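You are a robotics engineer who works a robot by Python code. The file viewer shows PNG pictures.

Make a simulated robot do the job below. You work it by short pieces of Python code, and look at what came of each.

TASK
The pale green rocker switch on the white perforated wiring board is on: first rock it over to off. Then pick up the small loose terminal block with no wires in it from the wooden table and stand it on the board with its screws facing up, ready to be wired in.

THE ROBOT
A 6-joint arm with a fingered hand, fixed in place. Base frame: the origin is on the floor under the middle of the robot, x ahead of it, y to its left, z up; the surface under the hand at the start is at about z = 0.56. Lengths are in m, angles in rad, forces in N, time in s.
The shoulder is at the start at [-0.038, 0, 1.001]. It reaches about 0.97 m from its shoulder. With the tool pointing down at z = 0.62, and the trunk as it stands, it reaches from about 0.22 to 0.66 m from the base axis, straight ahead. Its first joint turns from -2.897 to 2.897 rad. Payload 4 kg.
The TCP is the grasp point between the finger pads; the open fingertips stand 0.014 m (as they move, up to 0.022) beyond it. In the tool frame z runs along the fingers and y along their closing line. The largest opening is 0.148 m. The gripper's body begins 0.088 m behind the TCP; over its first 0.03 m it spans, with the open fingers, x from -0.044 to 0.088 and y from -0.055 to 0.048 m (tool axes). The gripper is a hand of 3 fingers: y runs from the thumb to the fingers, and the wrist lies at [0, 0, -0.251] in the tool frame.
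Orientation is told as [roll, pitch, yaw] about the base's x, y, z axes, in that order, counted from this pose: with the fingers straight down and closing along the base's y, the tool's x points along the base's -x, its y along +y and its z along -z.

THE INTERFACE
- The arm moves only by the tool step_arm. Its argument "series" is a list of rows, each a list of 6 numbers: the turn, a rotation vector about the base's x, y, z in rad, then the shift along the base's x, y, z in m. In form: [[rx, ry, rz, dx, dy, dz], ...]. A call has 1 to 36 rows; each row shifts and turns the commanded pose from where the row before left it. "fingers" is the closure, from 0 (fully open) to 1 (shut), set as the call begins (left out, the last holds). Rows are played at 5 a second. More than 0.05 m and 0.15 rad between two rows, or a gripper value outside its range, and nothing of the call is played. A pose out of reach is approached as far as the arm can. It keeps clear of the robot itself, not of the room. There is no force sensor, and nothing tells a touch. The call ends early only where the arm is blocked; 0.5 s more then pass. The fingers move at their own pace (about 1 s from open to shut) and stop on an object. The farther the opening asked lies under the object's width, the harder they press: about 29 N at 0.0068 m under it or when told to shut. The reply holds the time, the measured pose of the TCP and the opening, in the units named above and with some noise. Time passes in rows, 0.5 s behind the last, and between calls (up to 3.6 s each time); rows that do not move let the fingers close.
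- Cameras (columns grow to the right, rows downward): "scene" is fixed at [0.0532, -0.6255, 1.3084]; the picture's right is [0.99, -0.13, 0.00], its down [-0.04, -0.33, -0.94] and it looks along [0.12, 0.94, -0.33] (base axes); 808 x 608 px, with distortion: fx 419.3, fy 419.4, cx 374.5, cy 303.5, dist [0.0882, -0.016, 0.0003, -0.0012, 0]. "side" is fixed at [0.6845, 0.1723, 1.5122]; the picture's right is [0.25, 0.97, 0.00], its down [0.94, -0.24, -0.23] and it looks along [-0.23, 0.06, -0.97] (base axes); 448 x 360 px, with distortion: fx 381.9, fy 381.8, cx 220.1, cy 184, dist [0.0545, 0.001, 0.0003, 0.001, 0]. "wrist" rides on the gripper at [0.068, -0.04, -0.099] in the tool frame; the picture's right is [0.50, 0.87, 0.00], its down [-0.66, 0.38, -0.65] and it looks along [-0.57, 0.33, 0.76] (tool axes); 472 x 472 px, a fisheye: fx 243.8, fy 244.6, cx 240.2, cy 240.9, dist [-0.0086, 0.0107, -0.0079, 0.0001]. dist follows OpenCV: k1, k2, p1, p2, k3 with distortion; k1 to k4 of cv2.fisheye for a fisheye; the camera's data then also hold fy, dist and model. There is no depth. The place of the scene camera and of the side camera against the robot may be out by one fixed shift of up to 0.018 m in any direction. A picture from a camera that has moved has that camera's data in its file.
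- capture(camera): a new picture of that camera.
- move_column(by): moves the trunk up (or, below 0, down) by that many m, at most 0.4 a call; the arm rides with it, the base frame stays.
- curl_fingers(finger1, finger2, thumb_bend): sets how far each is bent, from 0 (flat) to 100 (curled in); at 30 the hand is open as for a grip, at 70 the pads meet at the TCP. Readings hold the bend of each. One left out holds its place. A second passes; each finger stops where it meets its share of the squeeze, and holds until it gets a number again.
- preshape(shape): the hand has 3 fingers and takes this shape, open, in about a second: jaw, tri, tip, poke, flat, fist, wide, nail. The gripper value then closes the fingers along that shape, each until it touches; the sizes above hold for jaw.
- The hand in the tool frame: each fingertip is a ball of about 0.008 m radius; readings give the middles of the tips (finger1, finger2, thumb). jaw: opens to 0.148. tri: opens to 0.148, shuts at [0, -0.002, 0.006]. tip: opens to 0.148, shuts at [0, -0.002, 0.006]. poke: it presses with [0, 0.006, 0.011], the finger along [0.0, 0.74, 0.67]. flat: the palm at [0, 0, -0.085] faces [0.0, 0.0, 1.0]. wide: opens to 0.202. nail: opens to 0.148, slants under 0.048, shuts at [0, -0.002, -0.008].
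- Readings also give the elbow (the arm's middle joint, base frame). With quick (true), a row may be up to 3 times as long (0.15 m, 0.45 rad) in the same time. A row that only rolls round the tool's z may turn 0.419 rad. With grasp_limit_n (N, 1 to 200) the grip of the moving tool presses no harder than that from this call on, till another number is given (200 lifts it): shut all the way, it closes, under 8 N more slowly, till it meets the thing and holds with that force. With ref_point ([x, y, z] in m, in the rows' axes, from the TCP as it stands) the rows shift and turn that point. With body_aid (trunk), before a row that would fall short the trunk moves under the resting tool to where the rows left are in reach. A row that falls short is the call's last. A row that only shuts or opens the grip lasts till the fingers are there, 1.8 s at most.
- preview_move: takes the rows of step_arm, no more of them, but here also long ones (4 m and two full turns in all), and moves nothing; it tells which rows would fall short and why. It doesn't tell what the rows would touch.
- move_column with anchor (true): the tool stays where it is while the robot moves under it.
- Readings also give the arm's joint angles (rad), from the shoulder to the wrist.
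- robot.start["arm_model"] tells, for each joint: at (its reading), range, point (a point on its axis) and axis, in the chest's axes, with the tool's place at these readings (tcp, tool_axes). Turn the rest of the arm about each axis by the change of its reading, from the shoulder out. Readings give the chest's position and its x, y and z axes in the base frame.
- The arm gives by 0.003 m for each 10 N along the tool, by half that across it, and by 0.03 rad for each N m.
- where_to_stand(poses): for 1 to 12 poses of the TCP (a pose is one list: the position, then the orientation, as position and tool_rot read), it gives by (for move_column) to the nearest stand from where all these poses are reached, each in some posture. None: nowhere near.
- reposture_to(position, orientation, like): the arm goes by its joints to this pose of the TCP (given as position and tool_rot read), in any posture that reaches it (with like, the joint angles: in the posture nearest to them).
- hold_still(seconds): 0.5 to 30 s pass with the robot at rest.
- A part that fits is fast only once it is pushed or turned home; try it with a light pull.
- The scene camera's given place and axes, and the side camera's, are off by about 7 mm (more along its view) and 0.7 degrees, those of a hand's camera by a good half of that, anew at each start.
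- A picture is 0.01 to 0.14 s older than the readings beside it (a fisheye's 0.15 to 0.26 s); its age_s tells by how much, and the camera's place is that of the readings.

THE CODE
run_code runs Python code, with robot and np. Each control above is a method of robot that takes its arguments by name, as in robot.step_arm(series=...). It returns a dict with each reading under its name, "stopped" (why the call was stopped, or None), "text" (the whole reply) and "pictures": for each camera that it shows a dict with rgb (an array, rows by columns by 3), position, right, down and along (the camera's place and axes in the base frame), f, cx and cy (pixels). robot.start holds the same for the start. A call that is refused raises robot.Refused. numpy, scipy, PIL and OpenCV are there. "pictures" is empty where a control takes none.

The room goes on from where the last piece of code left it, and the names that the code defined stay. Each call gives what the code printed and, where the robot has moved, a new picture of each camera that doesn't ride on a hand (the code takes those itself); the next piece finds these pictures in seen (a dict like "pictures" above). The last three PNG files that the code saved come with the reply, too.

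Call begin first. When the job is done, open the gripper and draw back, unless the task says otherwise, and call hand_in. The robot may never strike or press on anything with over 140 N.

Request:
begin()

```text
The code runs in /workdir/runs/start0.
time_s: 0.0
position: [0.3288, 0.3453, 0.9107]
tool_rot: [-0.001, 0.0, 0.001]
opening: 0.1476
shape: jaw
bend: [30.0, 30.0, 30.0]
fingertips: [[0.0713, 0.0406, 0.0053], [-0.0704, 0.041, 0.0056], [0.0001, -0.0817, 0.006]]
joint angles: [-0.81, 0.305, 0.0, 1.716, -0.171, 0.991, -0.677]
elbow: [0.1305, 0.1093, 1.3193]
trunk travel left (down, up): [-0.15, 0.167]
chest position: [-0.0668, 0.0007, 1.0072]
chest axes: [[0.9806, 0.0004, -0.196], [-0.0004, 1.0, 0.0], [0.196, 0.0001, 0.9806]]
at 0 s; pictures: scene, side
```

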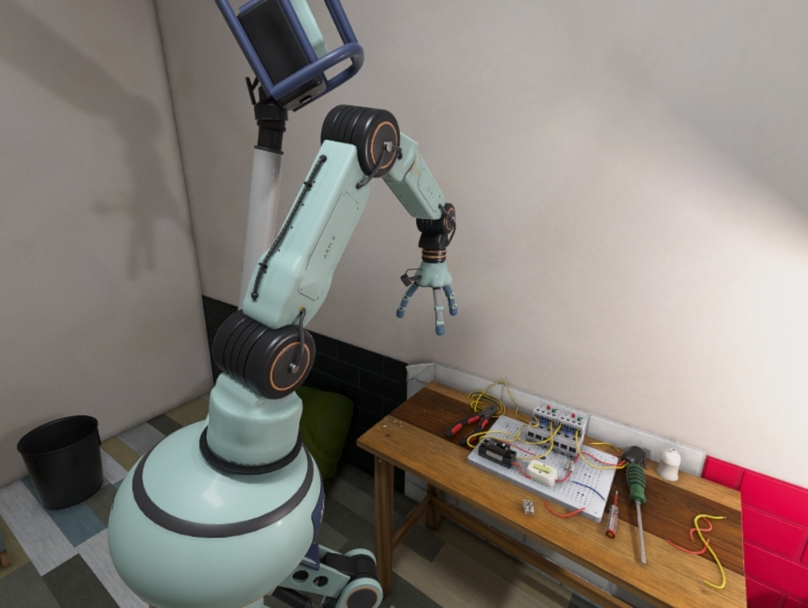

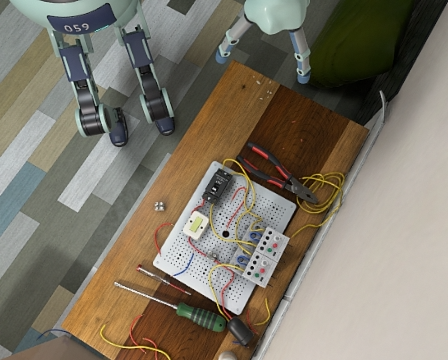

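```python
import numpy as np, cv2, json
from PIL import Image
s=robot.start
for k,v in s.items():
    if k not in('pictures',): print(k, v)
for k,p in s['pictures'].items():
    print(k,{a:b for a,b in p.items() if a!='rgb'})
def zoom(p,box,sc,name):
    im=Image.fromarray(p['rgb']).crop(box)
    im=im.resize((im.width*sc,im.height*sc),Image.LANCZOS); im.save(name)
zoom(s['pictures']['scene'],(440,370,680,550),5,'a.png')
zoom(s['pictures']['side'],(120,130,320,330),5,'b.png')
w=robot.capture(camera='wrist')
print(w.keys())
p=w['pictures']['wrist']
print({a:b for a,b in p.items() if a!='rgb'})
Image.fromarray(p['rgb']).resize((944,944),Image.LANCZOS).save('c.png')
```

```text
stopped None
text time_s: 0.0
position: [0.3288, 0.3453, 0.9107]
tool_rot: [-0.001, 0.0, 0.001]
opening: 0.1476
shape: jaw
bend: [30.0, 30.0, 30.0]
fingertips: [[0.0713, 0.0406, 0.0053], [-0.0704, 0.041, 0.0056], [0.0001, -0.0817, 0.006]]
joint angles: [-0.81, 0.305, 0.0, 1.716, -0.171, 0.991, -0.677]
elbow: [0.1305, 0.1093, 1.3193]
trunk travel left (down, up): [-0.15, 0.167]
chest position: [-0.0668, 0.0007, 1.0072]
chest axes: [[0.9806, 0.0004, -0.196], [-0.0004, 1.0, 0.0], [0.196, 0.0001, 0.9806]]
time_s 0.0
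position [0.3288, 0.3453, 0.9107]
tool_rot [-0.001, 0.0, 0.001]
opening 0.1476
shape jaw
bend [30.0, 30.0, 30.0]
fingertips [[0.0713, 0.0406, 0.0053], [-0.0704, 0.041, 0.0056], [0.0001, -0.0817, 0.006]]
joint angles [-0.81, 0.305, 0.0, 1.716, -0.171, 0.991, -0.677]
elbow [0.1305, 0.1093, 1.3193]
trunk travel left (down, up) [-0.15, 0.167]
chest position [-0.0668, 0.0007, 1.0072]
chest axes [[0.9806, 0.0004, -0.196], [-0.0004, 1.0, 0.0], [0.196, 0.0001, 0.9806]]
arm_model {'at': [-0.81036, 0.30508, 0.0, 1.71496, -0.17052, 0.99135, -0.67649], 'range': [[-2.86234, 2.86234], [-1.46608, 2.05949], [0.0, 0.0], [0.03491, 2.56563], [-2.86234, 2.86234], [-2.00713, 2.00713], [-3.00197, 3.00197]], 'point': [[0.03, 0.0, -0.1675], [0.03, 0.0, 0.0], [0.0533, 0.0244, 0.1071], [0.1325, 0.1078, 0.3457], [0.2126, 0.1919, 0.3319], [0.3585, 0.3453, 0.2298], [0.3722, 0.3453, 0.1612]], 'axis': [[0.0, 0.0, -1.0], [-0.7245, 0.6892, 0.0], [0.0, 0.0, 0.0], [-0.7245, 0.6892, 0.0], [0.6208, 0.6526, -0.4343], [-0.7648, 0.6258, -0.1529], [0.196, 0.0, -0.9806]], 'slides': [False, False, False, False, False, False, False], 'tcp': [0.4076, 0.3453, -0.016], 'tool_axes': [[-0.9806, -0.0003, -0.196], [-0.0003, 1.0, -0.0001], [0.196, 0.0, -0.9806]]}
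scene {'position': array([ 0.0532, -0.6255,  1.3084]), 'right': array([ 0.9914, -0.1311,  0.    ]), 'down': array([-0.0431, -0.3263, -0.9443]), 'along': array([ 0.1238,  0.9361, -0.3291]), 'f': 419.3, 'cx': 374.5, 'cy': 303.5, 'fy': 419.4, 'dist': array([ 0.0882, -0.016 ,  0.0003, -0.0012,  0.    ]), 'model': 'radial', 'age_s': 0.024}
wrist {'position': array([0.2612, 0.3066, 1.0115]), 'right': array([-4.997e-01,  8.662e-01,  7.000e-04]), 'down': array([0.6556, 0.3777, 0.6538]), 'along': array([ 0.5661,  0.3272, -0.7567]), 'f': 243.8, 'cx': 240.2, 'cy': 240.9, 'fy': 244.6, 'dist': array([-0.0086,  0.0107, -0.0079,  0.0001]), 'model': 'fisheye', 'age_s': 0.225}
side {'position': array([0.6845, 0.1723, 1.5122]), 'right': array([0.2516, 0.9678, 0.    ]), 'down': array([ 0.941 , -0.2446, -0.2339]), 'along': array([-0.2264,  0.0589, -0.9723]), 'f': 381.9, 'cx': 220.1, 'cy': 184.0, 'fy': 381.8, 'dist': array([0.0545, 0.001 , 0.0003, 0.001 , 0.    ]), 'model': 'radial', 'age_s': 0.054}
dict_keys(['stopped', 'text', 'taken', 'pictures'])
{'position': array([0.2612, 0.3066, 1.0115]), 'right': array([-4.997e-01,  8.662e-01,  7.000e-04]), 'down': array([0.6556, 0.3777, 0.6538]), 'along': array([ 0.5661,  0.3272, -0.7567]), 'f': 243.8, 'cx': 240.2, 'cy': 240.9, 'fy': 244.6, 'dist': array([-0.0086,  0.0107, -0.0079,  0.0001]), 'model': 'fisheye', 'age_s': 0.225}
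at 0 s; pictures: a.png, b.png, c.png
```

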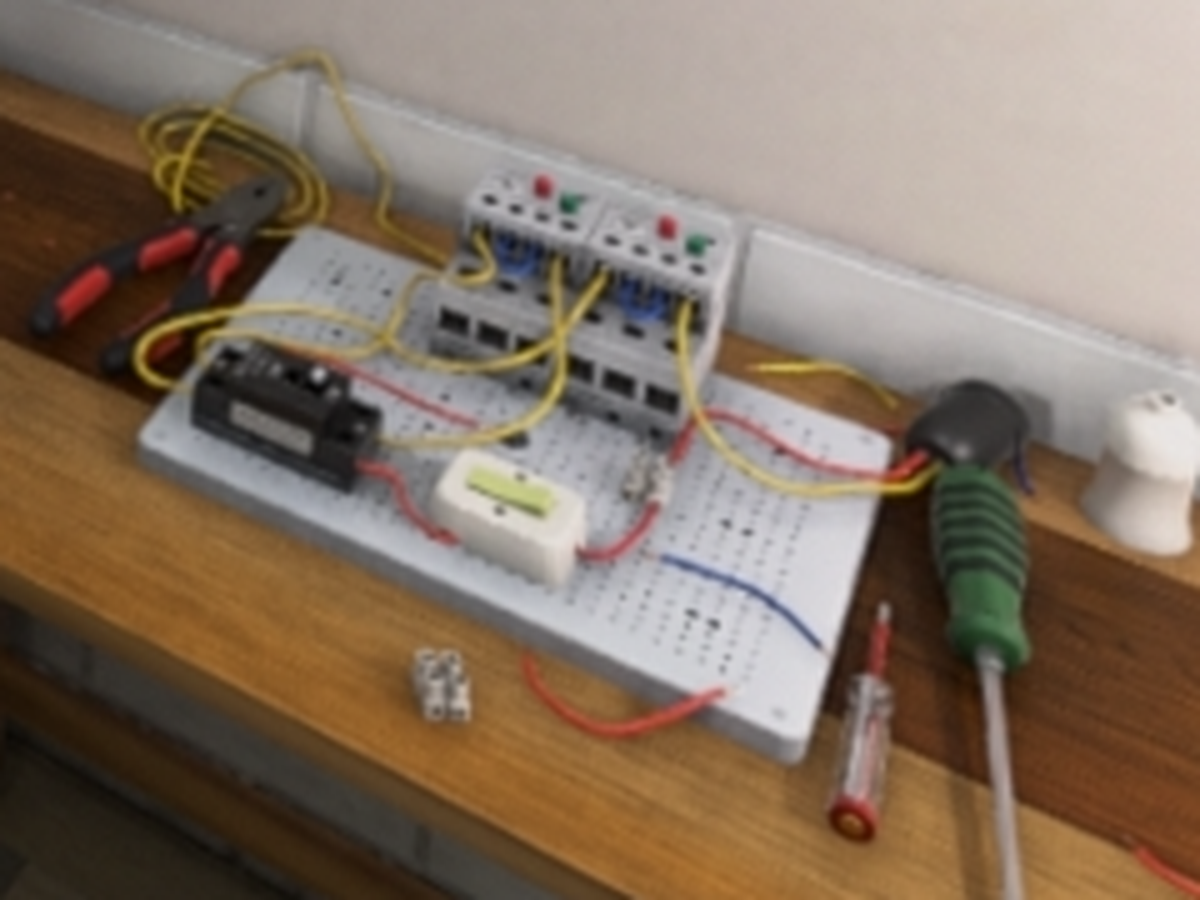

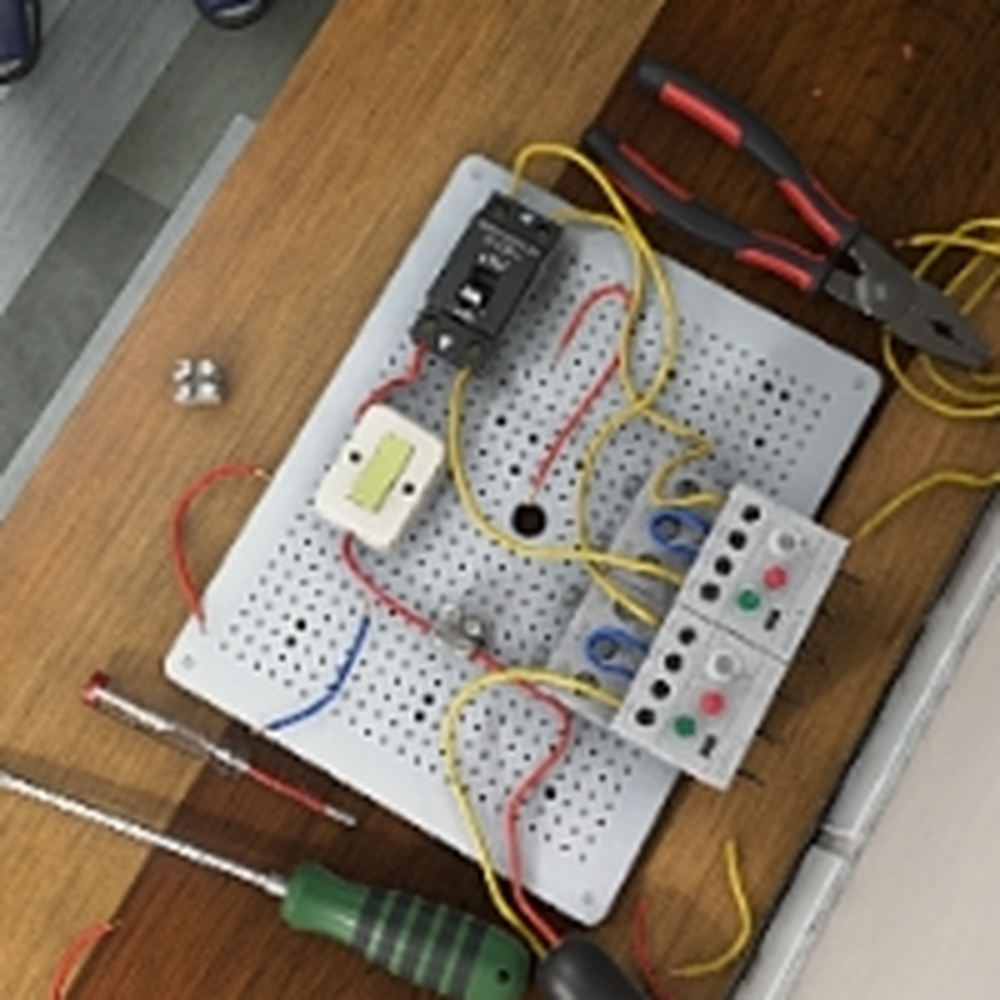

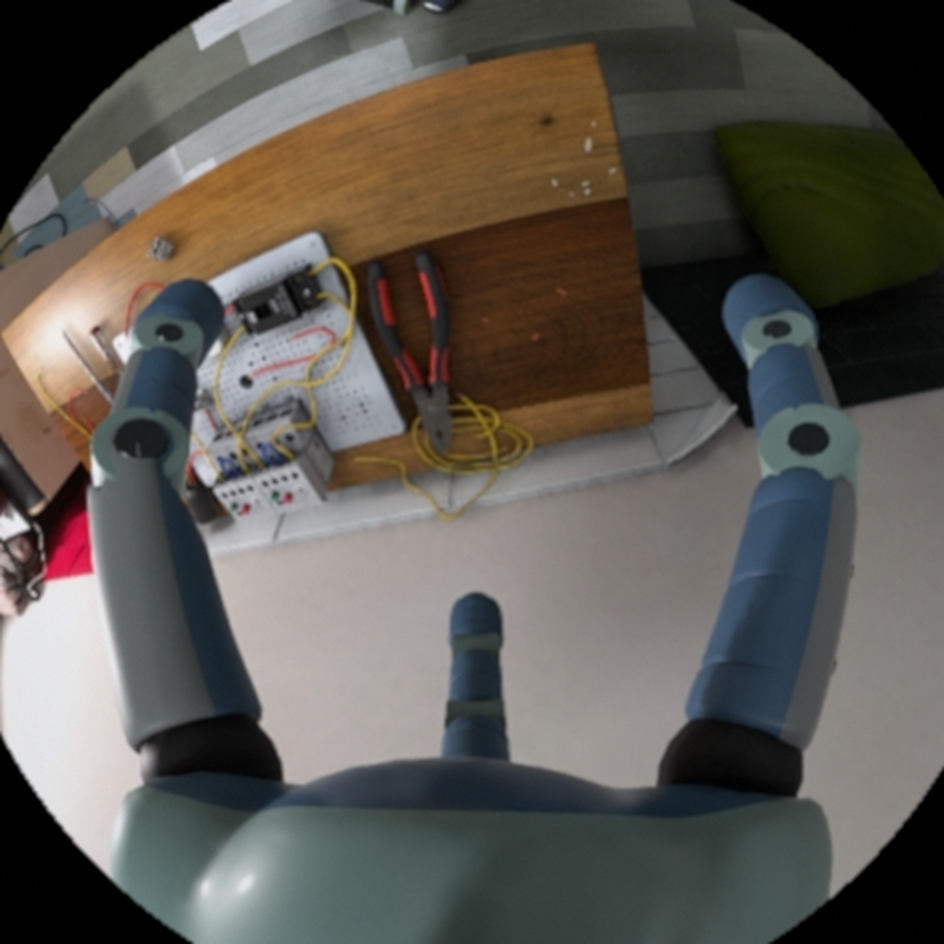

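```python
from scipy.spatial.transform import Rotation as Rot
def Kof(p): return np.array([[p['f'],0,p['cx']],[0,p.get('fy',p['f']),p['cy']],[0,0,1.]])
def Rof(p): return np.array([p['right'],p['down'],p['along']],float)
def ray(p,uv):
    pt=np.array([[uv]],float)
    if p['model']=='fisheye':
        xd=np.array([(uv[0]-p['cx'])/p['f'],(uv[1]-p['cy'])/p['fy']]); td=np.linalg.norm(xd); t=td; k=p['dist']
        for _ in range(20): t=td/(1+k[0]*t**2+k[1]*t**4+k[2]*t**6+k[3]*t**8)
        d=np.r_[np.sin(t)*xd/max(td,1e-9),np.cos(t)]
    else:
        n=cv2.undistortPoints(pt,Kof(p),np.array(p['dist'],float))[0,0]; d=np.r_[n,1]
    d=Rof(p).T@d
    return np.array(p['position'],float),d/np.linalg.norm(d)
def proj(p,X):
    X=np.atleast_2d(np.array(X,float)); c=(X-p['position'])@Rof(p).T
    if p['model']=='fisheye':
        r=np.hypot(c[:,0],c[:,1]); t=np.arctan2(r,c[:,2]); k=p['dist']
        td=t*(1+k[0]*t**2+k[1]*t**4+k[2]*t**6+k[3]*t**8)
        return np.c_[p['cx']+p['f']*td*c[:,0]/np.maximum(r,1e-9),p['cy']+p['fy']*td*c[:,1]/np.maximum(r,1e-9)]
    return cv2.projectPoints(c,np.zeros(3),np.zeros(3),Kof(p),np.array(p['dist'],float))[0][:,0]
def onz(p,uv,z):
    o,d=ray(p,uv); return o+d*(z-o[2])/d[2]
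def tri(obs):
    A=np.zeros((3,3));b=np.zeros(3);rs=[]
    for p,uv in obs:
        o,d=ray(p,uv);M=np.eye(3)-np.outer(d,d);A+=M;b+=M@o;rs.append((o,M))
    X=np.linalg.solve(A,b)
    return X.round(4),[round(float(np.linalg.norm(M@(X-o))),4) for o,M in rs]
sc=s['pictures']['scene'];sd=s['pictures']['side'];wr=p
A=lambda x,y:(440+x/5-.5,370+y/5-.5)
B=lambda x,y:(120+x/5-.5,130+y/5-.5)
C=lambda x,y:(x/2-.5,y/2-.5)
print('switch',tri([(sc,A(511,490)),(sd,B(381,471))]))
print('block',tri([(sc,A(441,675)),(sd,B(197,381)),(wr,C(161,249))]))
print('block',tri([(sc,A(441,675)),(sd,B(197,381))]))
print('red1',tri([(sc,A(543,183)),(sd,B(777,577)),(wr,C(288,498))]))
print('red2',tri([(sc,A(667,224)),(sd,B(712,702)),(wr,C(245,511))]))
print('corner',tri([(sc,A(779,712)),(sd,B(188,662))]))
print('corner',tri([(sc,A(866,438)),(sd,B(589,898))]))
print('corner',tri([(sc,A(158,436)),(sd,B(476,173)),(wr,C(315,240))]))
print('hole',tri([(sc,A(515,439)),(sd,B(528,519)),(wr,C(246,381))]))
print('tablecorner',tri([(sc,(357,441)),(sd,(232,61)),(wr,C(594,44))]))
print('tablecorner',tri([(sc,(434,382)),(sd,(369,129)),(wr,C(652,421))]))
for uv in [(369,129),(252,360),(232,61),(60,330)]: print(onz(sd,uv,.56))
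```

```text
switch (array([0.5537, 0.1463, 0.6088]), [0.0005, 0.0005])
block (array([0.4811, 0.0677, 0.5828]), [0.0025, 0.0024, 0.0043])
block (array([0.4834, 0.0689, 0.5837]), [0.0002, 0.0002])
red1 (array([0.6478, 0.3011, 0.6632]), [0.0045, 0.0051, 0.0085])
red2 (array([0.6922, 0.2592, 0.6636]), [0.0035, 0.0043, 0.007])
corner (array([0.6151, 0.0358, 0.5847]), [0.0002, 0.0002])
corner (array([0.7659, 0.1916, 0.5844]), [0.0009, 0.0009])
corner (array([0.4121, 0.2251, 0.5855]), [0.0017, 0.0044, 0.0055])
hole (array([0.5886, 0.2054, 0.5836]), [0.0034, 0.0042, 0.0063])
tablecorner (array([0.1355, 0.3452, 0.5684]), [0.0025, 0.0034, 0.0039])
tablecorner (array([0.4228, 0.6328, 0.5658]), [0.0061, 0.0098, 0.01])
[0.41719444 0.64616945 0.56      ]
[0.881168   0.19628986 0.56      ]
[0.13256653 0.34968246 0.56      ]
[ 0.70575891 -0.21614395  0.56      ]
at 0 s; pictures: none, as the robot has not moved
```

```python
R0=np.diag([-1.,1,-1])
def Rtool(rpy): return Rot.from_euler('xyz',rpy).as_matrix()@R0
state={'pos':np.array(s['position']),'rot':Rot.from_euler('xyz',s['tool_rot'])}
cmd={'pos':np.array(s['position']),'rot':Rot.from_euler('xyz',[0,0,0])}
def show(r):
    print({k:r[k] for k in r if k in('stopped','time_s','position','tool_rot','opening','bend','fingertips','joint angles','joint_angles','elbow','shape')})
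def rows_to(pos,rpy=None,step=0.03,astep=0.1):
    pos=np.array(pos,float); rt=cmd['rot'] if rpy is None else (rpy if isinstance(rpy,Rot) else Rot.from_euler('xyz',rpy))
    d=pos-cmd['pos']; rv=(rt*cmd['rot'].inv()).as_rotvec()
    n=int(max(1,np.ceil(np.linalg.norm(d)/step-1e-9),np.ceil(np.linalg.norm(rv)/astep-1e-9)))
    return [list(np.r_[rv/n,d/n]) for _ in range(n)],pos,rt
last=None
def go(pos,rpy=None,step=0.03,astep=0.1,quiet=False,**kw):
    global last
    rows,pos,rt=rows_to(pos,rpy,step,astep)
    for i in range(0,len(rows),36):
        r=robot.step_arm(series=rows[i:i+36],**kw)
        if r['stopped']: break
    last=r
    if r['stopped']:
        print('STOPPED',r['text']); cmd['pos']=np.array(r['position']); cmd['rot']=Rot.from_euler('xyz',r['tool_rot'])
    else:
        cmd['pos']=pos;cmd['rot']=rt
    if not quiet: show(r)
    return r
def cap(cam='wrist'):
    return robot.capture(camera=cam)['pictures'][cam]
rows,_,_=rows_to([0.5,0.11,0.80])
print(robot.preview_move(series=rows)['text'])
print(robot.where_to_stand(poses=[[0.554,0.146,0.61,0,0,0],[0.483,0.069,0.565,0,0,0],[0.62,0.1,0.6,0,0,0],[0.55,0.12,0.78,0,0,0]])['text'])
```

```text
every row is in reach
fingertips at the last pose, as now bent (base frame): [[0.43, 0.151, 0.794], [0.572, 0.151, 0.794], [0.501, 0.028, 0.794]]
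by: -0.1
at 0 s; pictures: scene, side
```

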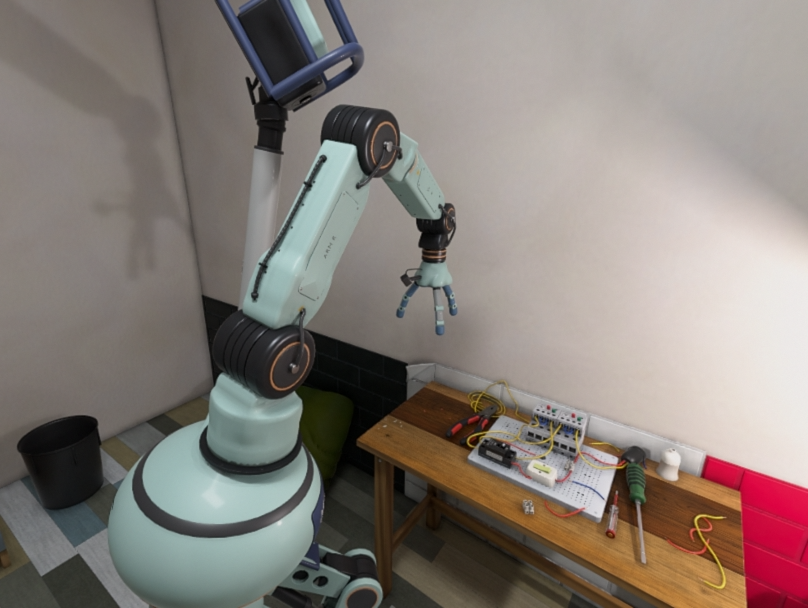

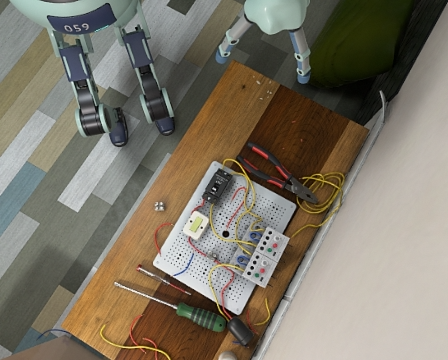

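```python
for P in [[0.554,0.146,0.61,0,0,0],[0.483,0.069,0.565,0,0,0],[0.62,0.1,0.6,0,0,0],[0.55,0.12,0.78,0,0,0],[0.65,0.12,0.59,0,0,0]]:
    print(P,robot.where_to_stand(poses=[P])['text'])
go([0.5,0.11,0.78])
W={}
W[1]=cap()
def big(p,name,sc=2): Image.fromarray(p['rgb']).resize((p['rgb'].shape[1]*sc,p['rgb'].shape[0]*sc),Image.LANCZOS).save(name)
big(W[1],'c.png')
print(last['text'])
```

```text
[0.554, 0.146, 0.61, 0, 0, 0] by: -0.1
[0.483, 0.069, 0.565, 0, 0, 0] by: 0.0
[0.62, 0.1, 0.6, 0, 0, 0] by: -0.1
[0.55, 0.12, 0.78, 0, 0, 0] by: 0.0
[0.65, 0.12, 0.59, 0, 0, 0] by: -0.1
{'stopped': None, 'time_s': 2.7, 'position': [0.4999, 0.1102, 0.7806], 'tool_rot': [0.001, 0.001, 0.003], 'opening': 0.1476, 'shape': 'jaw', 'bend': [30.0, 30.0, 30.0], 'fingertips': [[0.0713, 0.0406, 0.0053], [-0.0704, 0.041, 0.0056], [0.0001, -0.0817, 0.006]], 'joint angles': [-0.208, 0.546, 0.0, 1.628, -0.054, 0.777, -1.33], 'elbow': [0.2365, 0.0479, 1.2503]}
time_s: 2.7
position: [0.4999, 0.1102, 0.7806]
tool_rot: [0.001, 0.001, 0.003]
opening: 0.1476
shape: jaw
bend: [30.0, 30.0, 30.0]
fingertips: [[0.0713, 0.0406, 0.0053], [-0.0704, 0.041, 0.0056], [0.0001, -0.0817, 0.006]]
joint angles: [-0.208, 0.546, 0.0, 1.628, -0.054, 0.777, -1.33]
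elbow: [0.2365, 0.0479, 1.2503]
joints allow a turn about the tool's z of: [4.189, -1.571]
trunk travel left (down, up): [-0.15, 0.167]
chest position: [-0.067, 0.0008, 1.0072]
chest axes: [[0.9806, 0.0, -0.1959], [0.0, 1.0, -0.0001], [0.1959, 0.0001, 0.9806]]
at 3 s; pictures: scene, side, c.png
```

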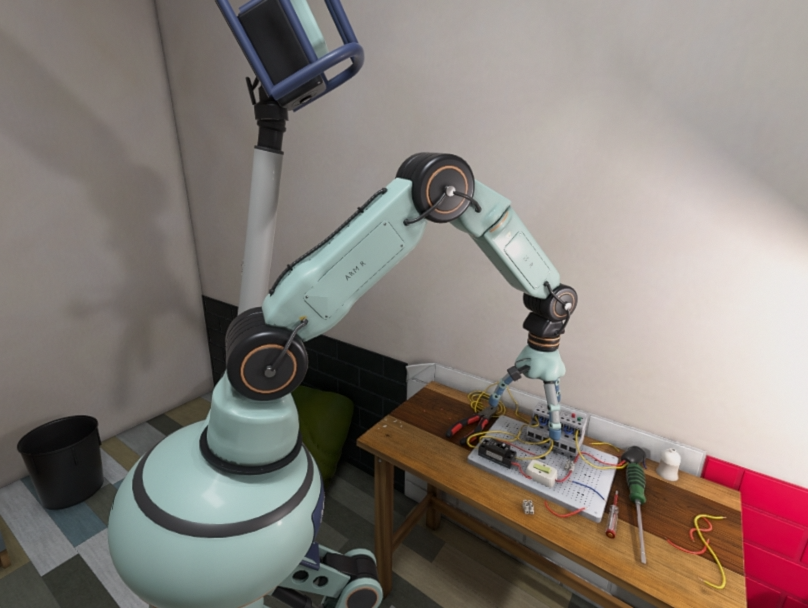

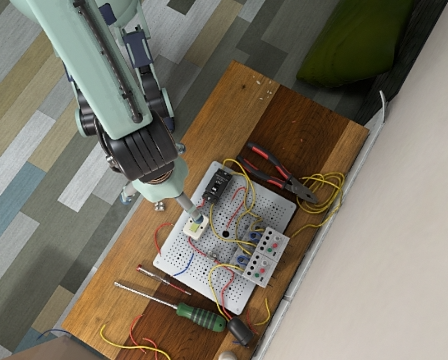

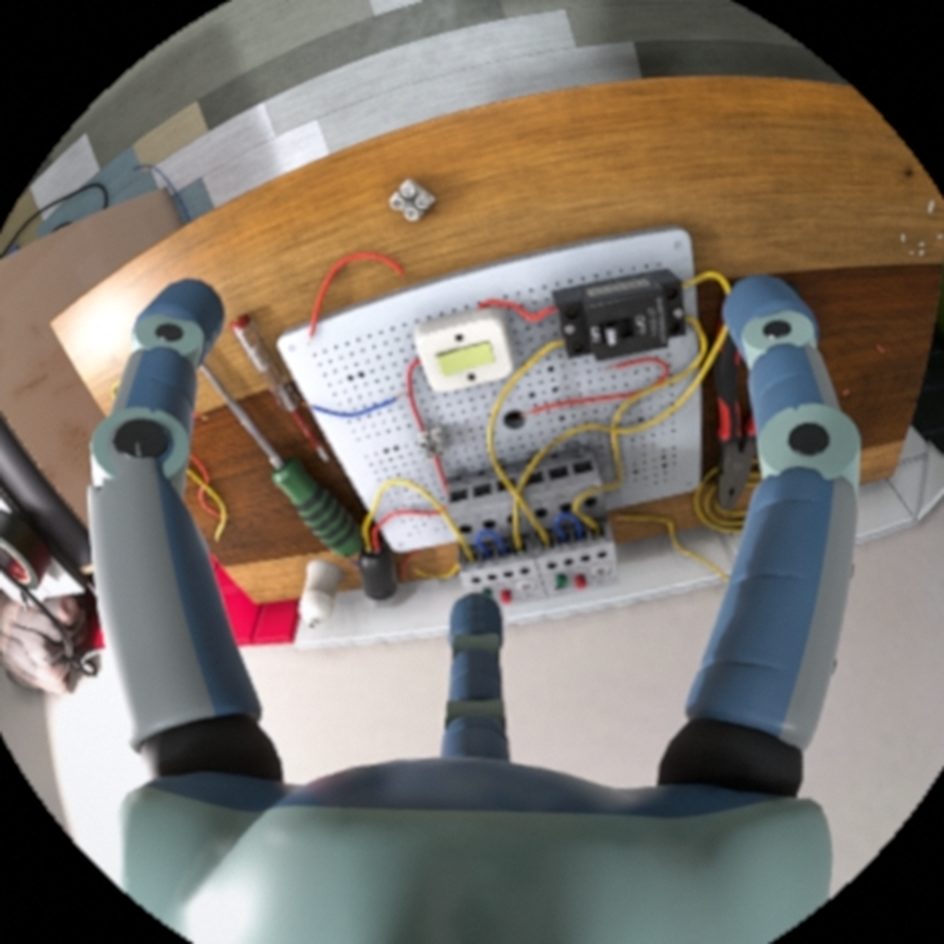

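```python
r=robot.move_column(by=-0.08,anchor=True)
print(r['text'])
W[2]=cap()
zoom(W[2],(170,70,330,230),6,'c.png')
```

```text
time_s: 4.6
position: [0.4985, 0.1097, 0.7812]
tool_rot: [-0.001, 0.0, 0.001]
opening: 0.1476
shape: jaw
bend: [30.0, 30.0, 30.0]
fingertips: [[0.0713, 0.0406, 0.0053], [-0.0704, 0.041, 0.0056], [0.0001, -0.0817, 0.006]]
joint angles: [-0.223, 0.356, 0.0, 1.634, -0.063, 0.929, -1.316]
elbow: [0.211, 0.0372, 1.2059]
trunk travel left (down, up): [-0.07, 0.247]
chest position: [-0.0542, 0.0004, 0.9241]
chest axes: [[0.9736, 0.0, -0.2283], [0.0, 1.0, 0.0], [0.2283, 0.0, 0.9736]]
at 5 s; pictures: scene, side, c.png
```

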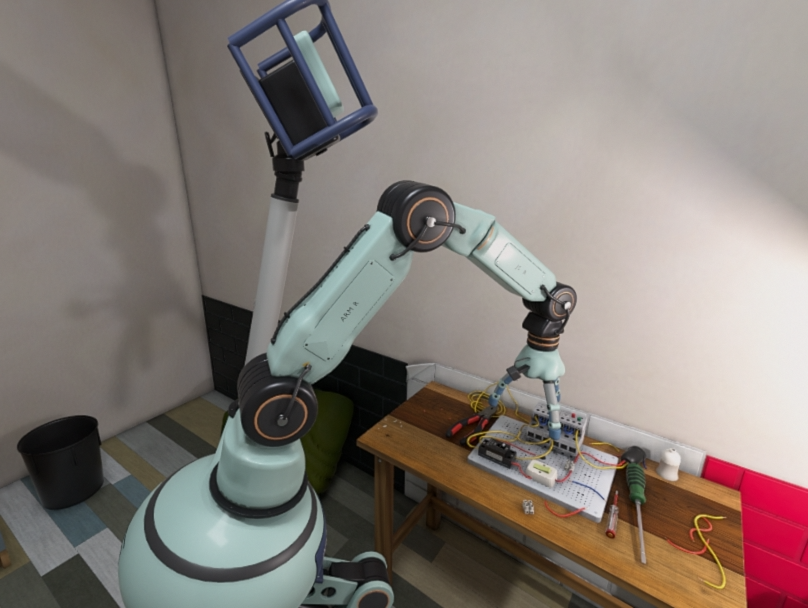

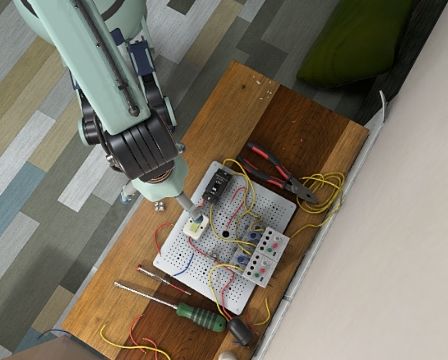

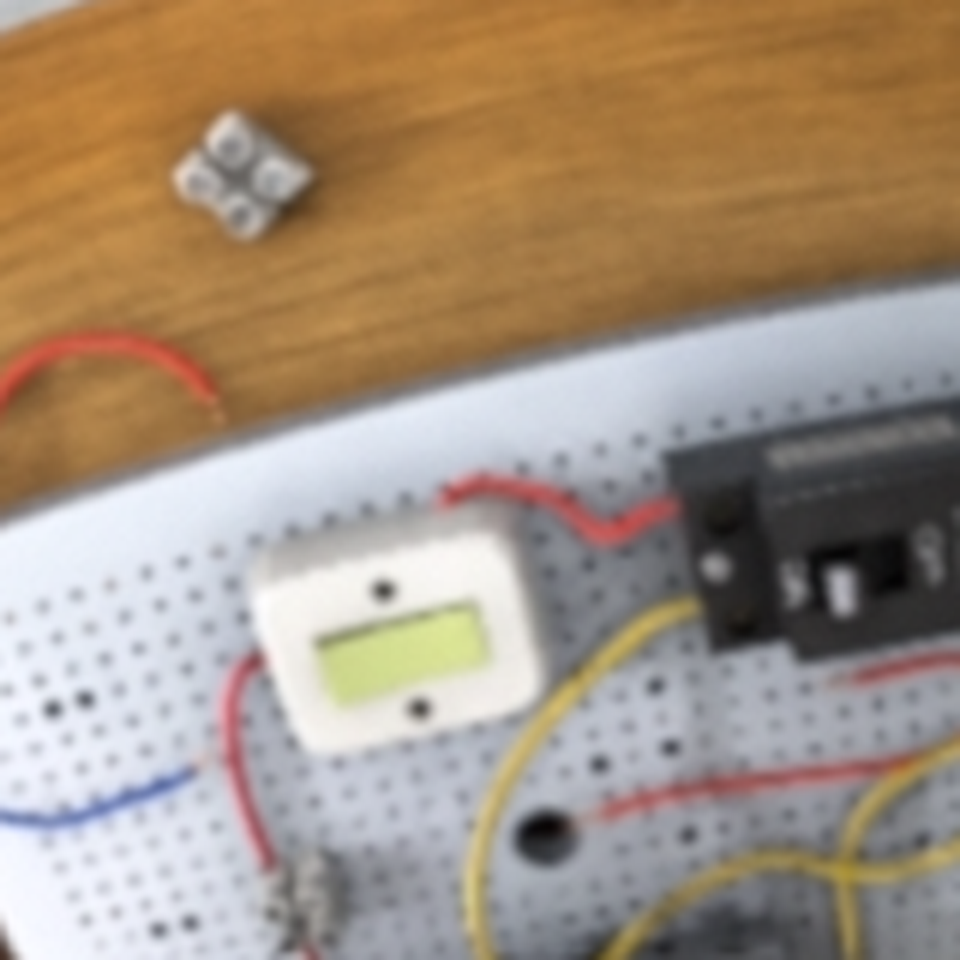

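```python
cmd['pos']=np.array([0.4985,0.1097,0.7812])
r=robot.preshape(shape='poke')
print(r['text'])
W[3]=cap()
big(W[3],'c.png')
S=cap('scene'); zoom(S,(460,310,640,530),5,'a.png')
```

```text
time_s: 6.2
position: [0.4986, 0.1097, 0.7808]
tool_rot: [-0.001, 0.0, 0.001]
opening: 0.0
shape: poke
bend: [77.0, 78.0, 92.0]
fingertips: [[0.0157, 0.0092, -0.0289], [-0.0142, 0.0089, -0.0299], [-0.0006, 0.002, 0.0057]]
joint angles: [-0.222, 0.358, 0.0, 1.632, -0.063, 0.929, -1.316]
elbow: [0.2104, 0.0376, 1.2077]
trunk travel left (down, up): [-0.07, 0.247]
chest position: [-0.0542, 0.0004, 0.9241]
chest axes: [[0.9736, 0.0, -0.2283], [0.0, 1.0, 0.0], [0.2283, 0.0, 0.9736]]
at 6 s; pictures: scene, side, c.png, a.png
```

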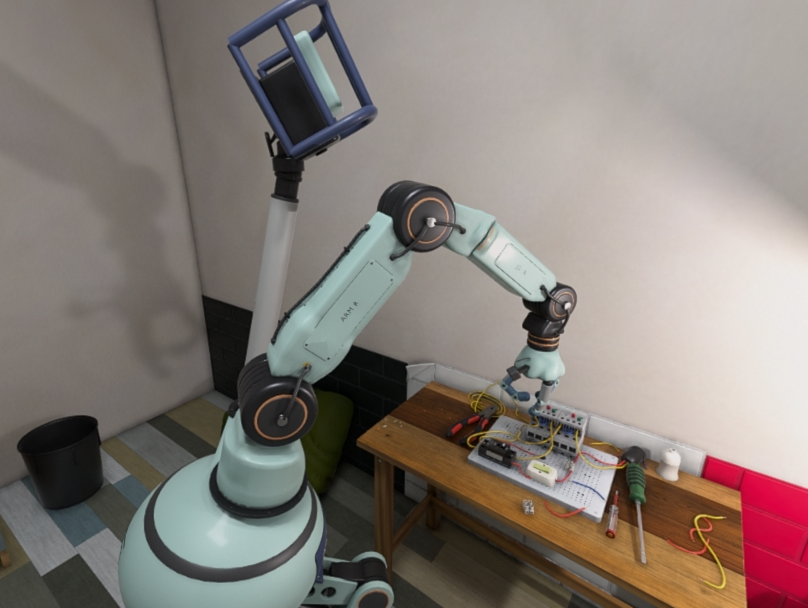

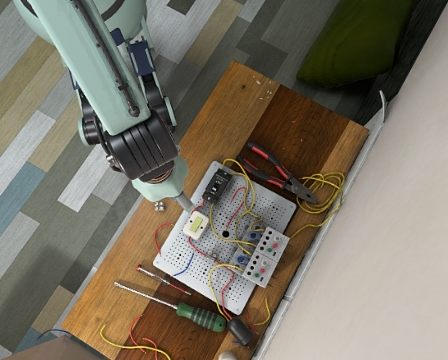

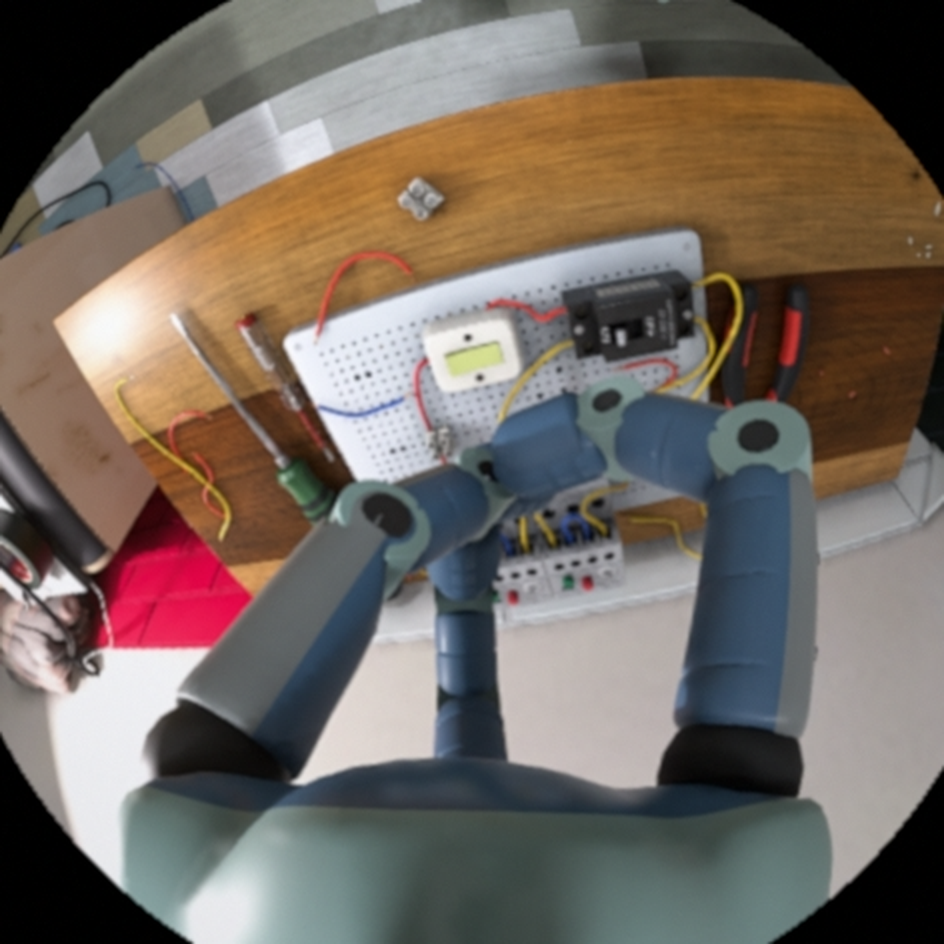

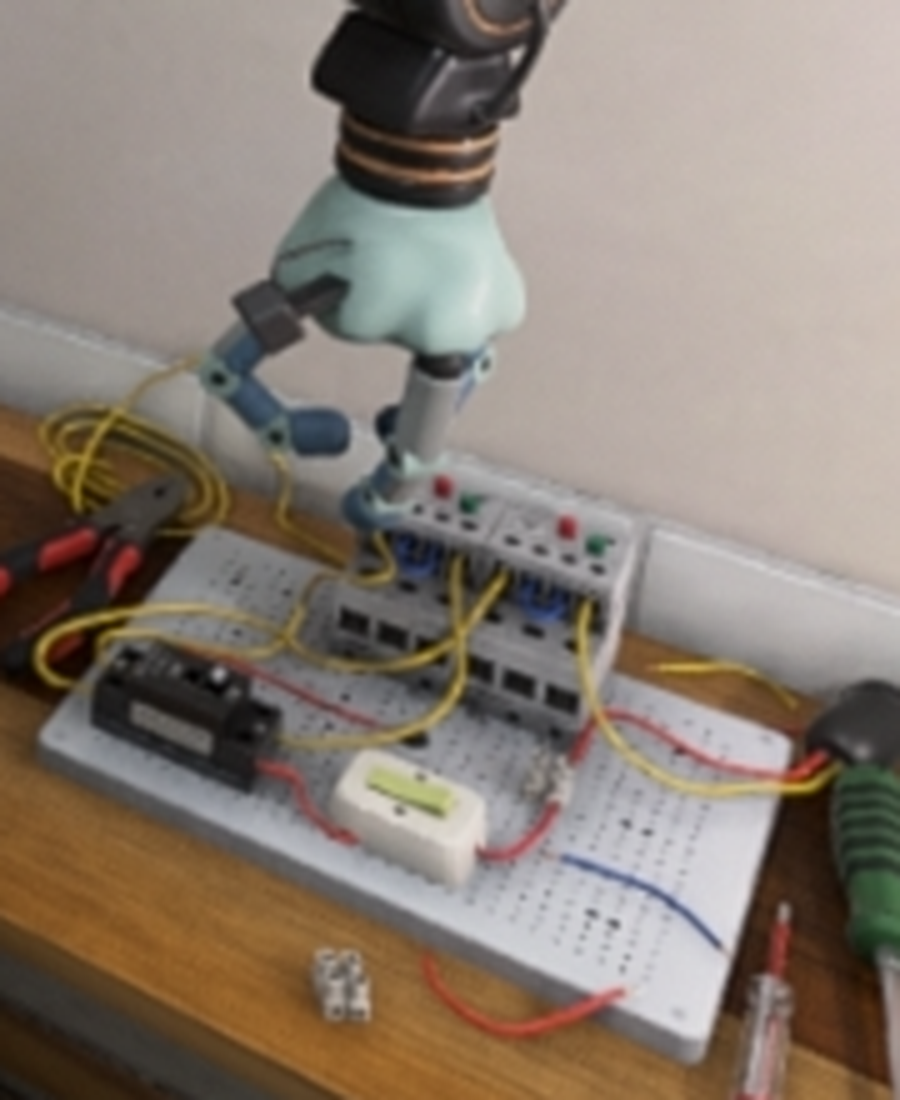

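```python
def look(name=None):
    global last
    last=robot.hold_still(seconds=0.6)
    p=cap(); p['tcp']=np.array(last['position']); p['rpy']=np.array(last['tool_rot'])
    if name is not None: W[name]=p
    return p
def rect(p,center,half,z,res=800,yaw=0):
    # top-down rectified view of plane z; image up = +x rotated by yaw, image left=+y
    g=np.linspace(half,-half,res)
    a,b=np.meshgrid(g,g,indexing='ij')
    c,s_=np.cos(yaw),np.sin(yaw)
    X=np.c_[center[0]+c*a.ravel()-s_*b.ravel(),center[1]+s_*a.ravel()+c*b.ravel(),np.full(a.size,z)]
    uv=proj(p,X).reshape(res,res,2).astype(np.float32)
    return cv2.remap(p['rgb'],uv[...,0],uv[...,1],cv2.INTER_CUBIC)
def crop(p,X,h=40,sc=8):
    u,v=np.round(proj(p,X)[0]).astype(int)
    im=Image.fromarray(p['rgb']).crop((u-h,v-h,u+h,v+h)).resize((2*h*sc,2*h*sc),Image.BICUBIC)
    return im,(u-h,v-h,sc)
def px(info,x,y): return (info[0]+x/info[2]-.5,info[1]+y/info[2]-.5)
look(4)
go([0.565,0.14,0.68]);look(5)
go([0.60,0.095,0.68]);look(6)
go([0.54,0.18,0.69]);look(7)
SW=np.array([0.553,0.146,0.605])
I={}
for k,n in zip((5,6,7),'abc'):
    im,I[k]=crop(W[k],SW,h=55,sc=8); im.save(n+'.png')
print(I)
```

```text
{'stopped': None, 'time_s': 8.1, 'position': [0.5648, 0.1414, 0.6803], 'tool_rot': [-0.001, 0.001, 0.001], 'opening': 0.0, 'shape': 'poke', 'bend': [78.0, 78.0, 90.0], 'fingertips': [[0.017, 0.0097, -0.0318], [-0.0169, 0.0088, -0.0322], [-0.0004, 0.0004, 0.0054]], 'joint angles': [-0.243, 0.675, 0.0, 1.356, -0.072, 0.888, -1.292], 'elbow': [0.2831, 0.0615, 1.1201]}
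{'stopped': None, 'time_s': 9.5, 'position': [0.601, 0.0952, 0.6784], 'tool_rot': [0.001, 0.001, 0.001], 'opening': 0.0, 'shape': 'poke', 'bend': [78.0, 78.0, 90.0], 'fingertips': [[0.017, 0.0097, -0.0318], [-0.0169, 0.0088, -0.0322], [-0.0004, 0.0004, 0.0054]], 'joint angles': [-0.155, 0.74, 0.0, 1.22, -0.04, 0.956, -1.396], 'elbow': [0.3025, 0.0442, 1.0991]}
{'stopped': None, 'time_s': 11.4, 'position': [0.5404, 0.1801, 0.6909], 'tool_rot': [-0.003, -0.002, 0.003], 'opening': 0.0, 'shape': 'poke', 'bend': [78.0, 78.0, 90.0], 'fingertips': [[0.017, 0.0097, -0.0318], [-0.0169, 0.0088, -0.0322], [-0.0004, 0.0004, 0.0054]], 'joint angles': [-0.319, 0.63, 0.0, 1.424, -0.096, 0.869, -1.197], 'elbow': [0.27, 0.0794, 1.1351]}
{5: (np.int64(200), np.int64(106), 8), 6: (np.int64(272), np.int64(100), 8), 7: (np.int64(140), np.int64(105), 8)}
at 12 s; pictures: scene, side, a.png, b.png, c.png
```

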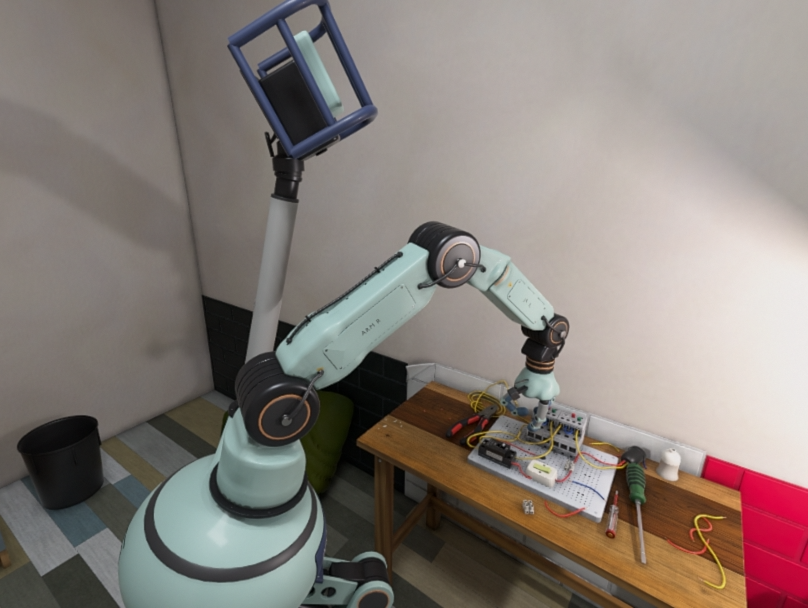

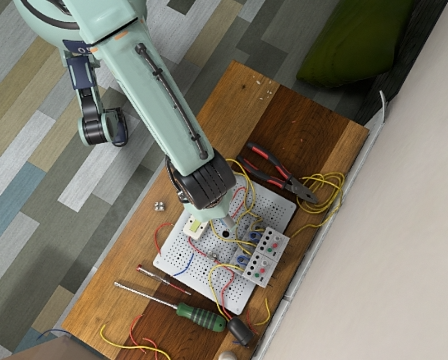

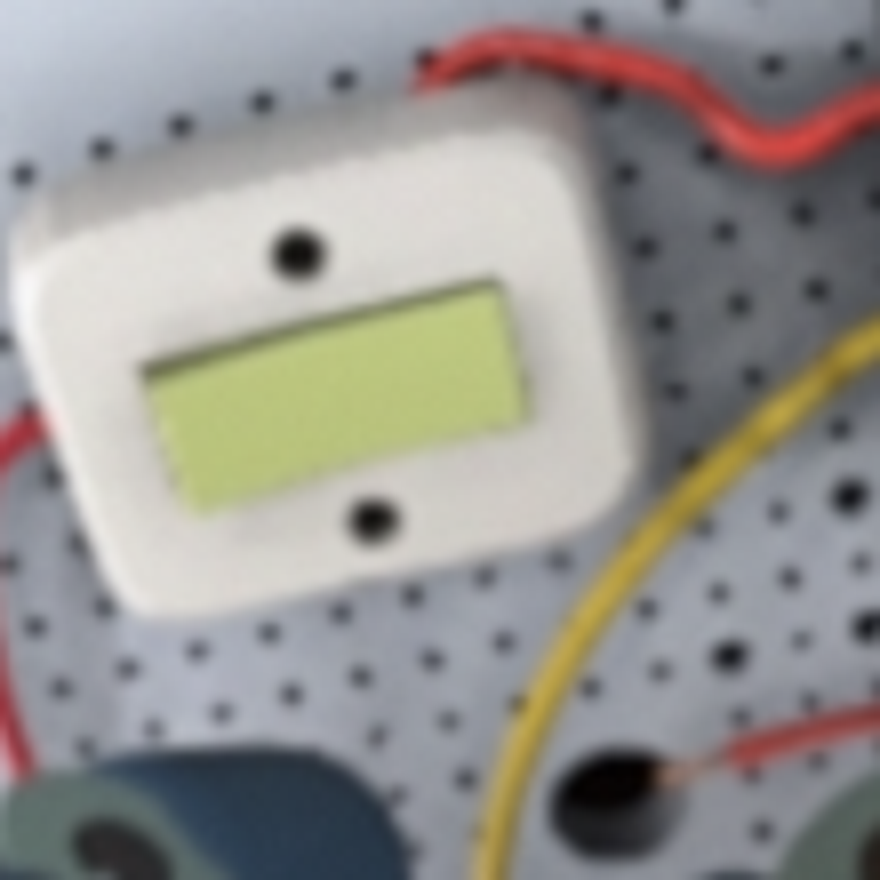

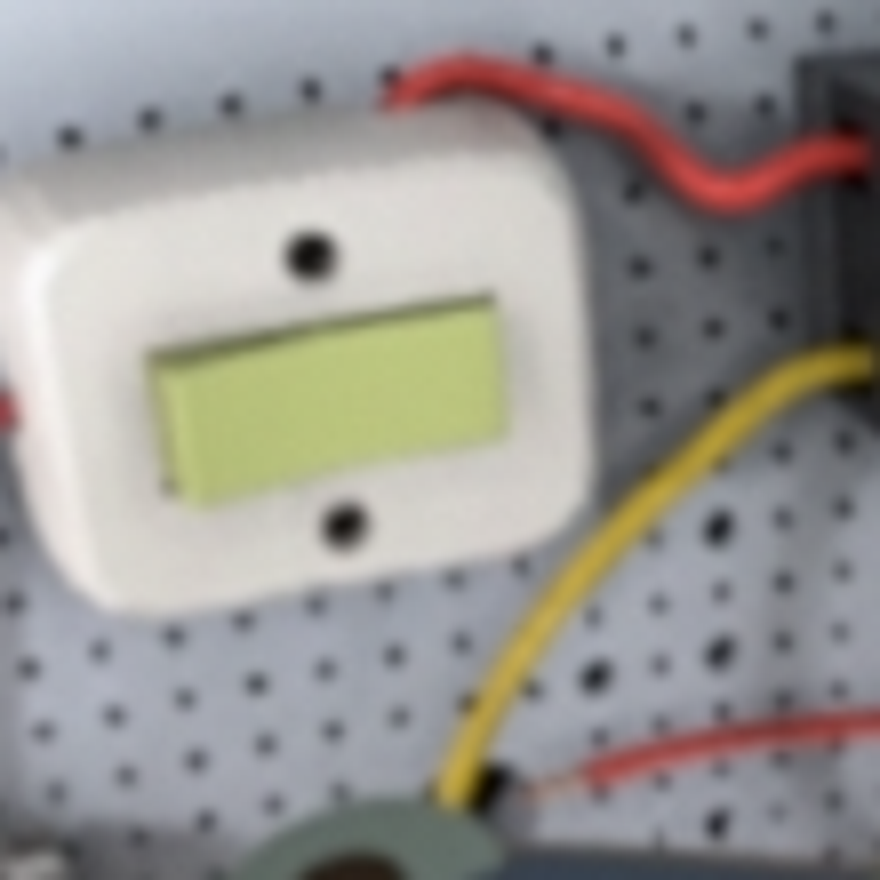

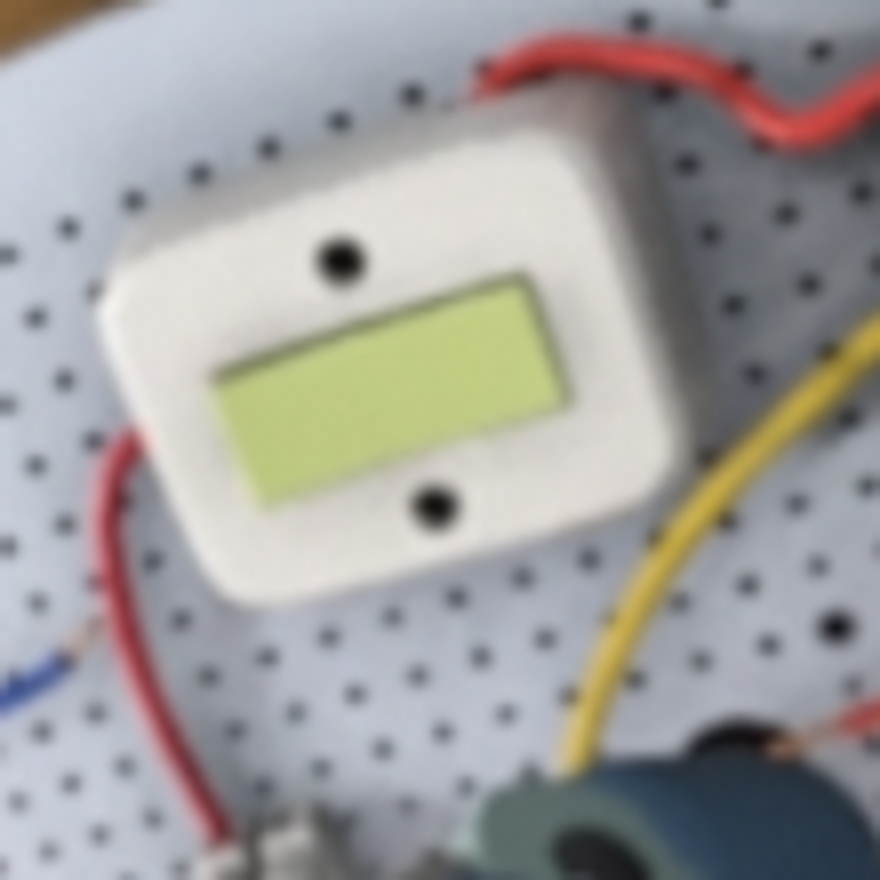

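```python
F={'h1':[(298,254),(311,257),(341,261)],'h2':[(373,520),(344,526),(436,507)],
'raisedfar':[(200,518),(202,507),(268,511)],'raisednear':[(147,385),(177,372),(212,388)],
'lownear':[(500,284),(494,303),(526,277)],'lowfar':[(527,421),(506,436),(568,405)],
'bh':[(730,657),(596,678),None],'bh2':[(850,496),(718,528),None]}
P={}
for n,l in F.items():
    P[n],e=tri([(W[k],px(I[k],*uv)) for k,uv in zip((5,6,7),l) if uv]);print(n,P[n],e)
for k in (4,5,6,7): print(W[k]['tcp'],W[k]['rpy'],W[k]['position'])
big(W[6],'a.png');big(W[5],'b.png')
```

```text
h1 [0.5459 0.1272 0.5926] [0.0012, 0.0011, 0.0012]
h2 [0.5676 0.1484 0.592 ] [0.0011, 0.001, 0.0012]
raisedfar [0.5731 0.1315 0.5989] [0.0013, 0.0007, 0.0011]
raisednear [0.5625 0.1204 0.5995] [0.0017, 0.0011, 0.0014]
lownear [0.5385 0.1455 0.5933] [0.001, 0.0011, 0.0012]
lowfar [0.5492 0.1558 0.5938] [0.0013, 0.001, 0.0012]
bh [0.5683 0.1981 0.5748] [0.0004, 0.0004]
bh2 [0.5435 0.1979 0.574 ] [0.0004, 0.0004]
[0.4986 0.1097 0.7808] [-0.001  0.     0.001] [0.4309 0.0704 0.8801]
[0.5646 0.1414 0.68  ] [-0.001  0.     0.001] [0.4971 0.1008 0.7802]
[0.6009 0.0957 0.6785] [-0.001  0.     0.001] [0.5323 0.0567 0.7784]
[0.5406 0.1798 0.6909] [-0.001  0.     0.001] [0.4714 0.1409 0.7896]
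at 12 s; pictures: a.png, b.png
```

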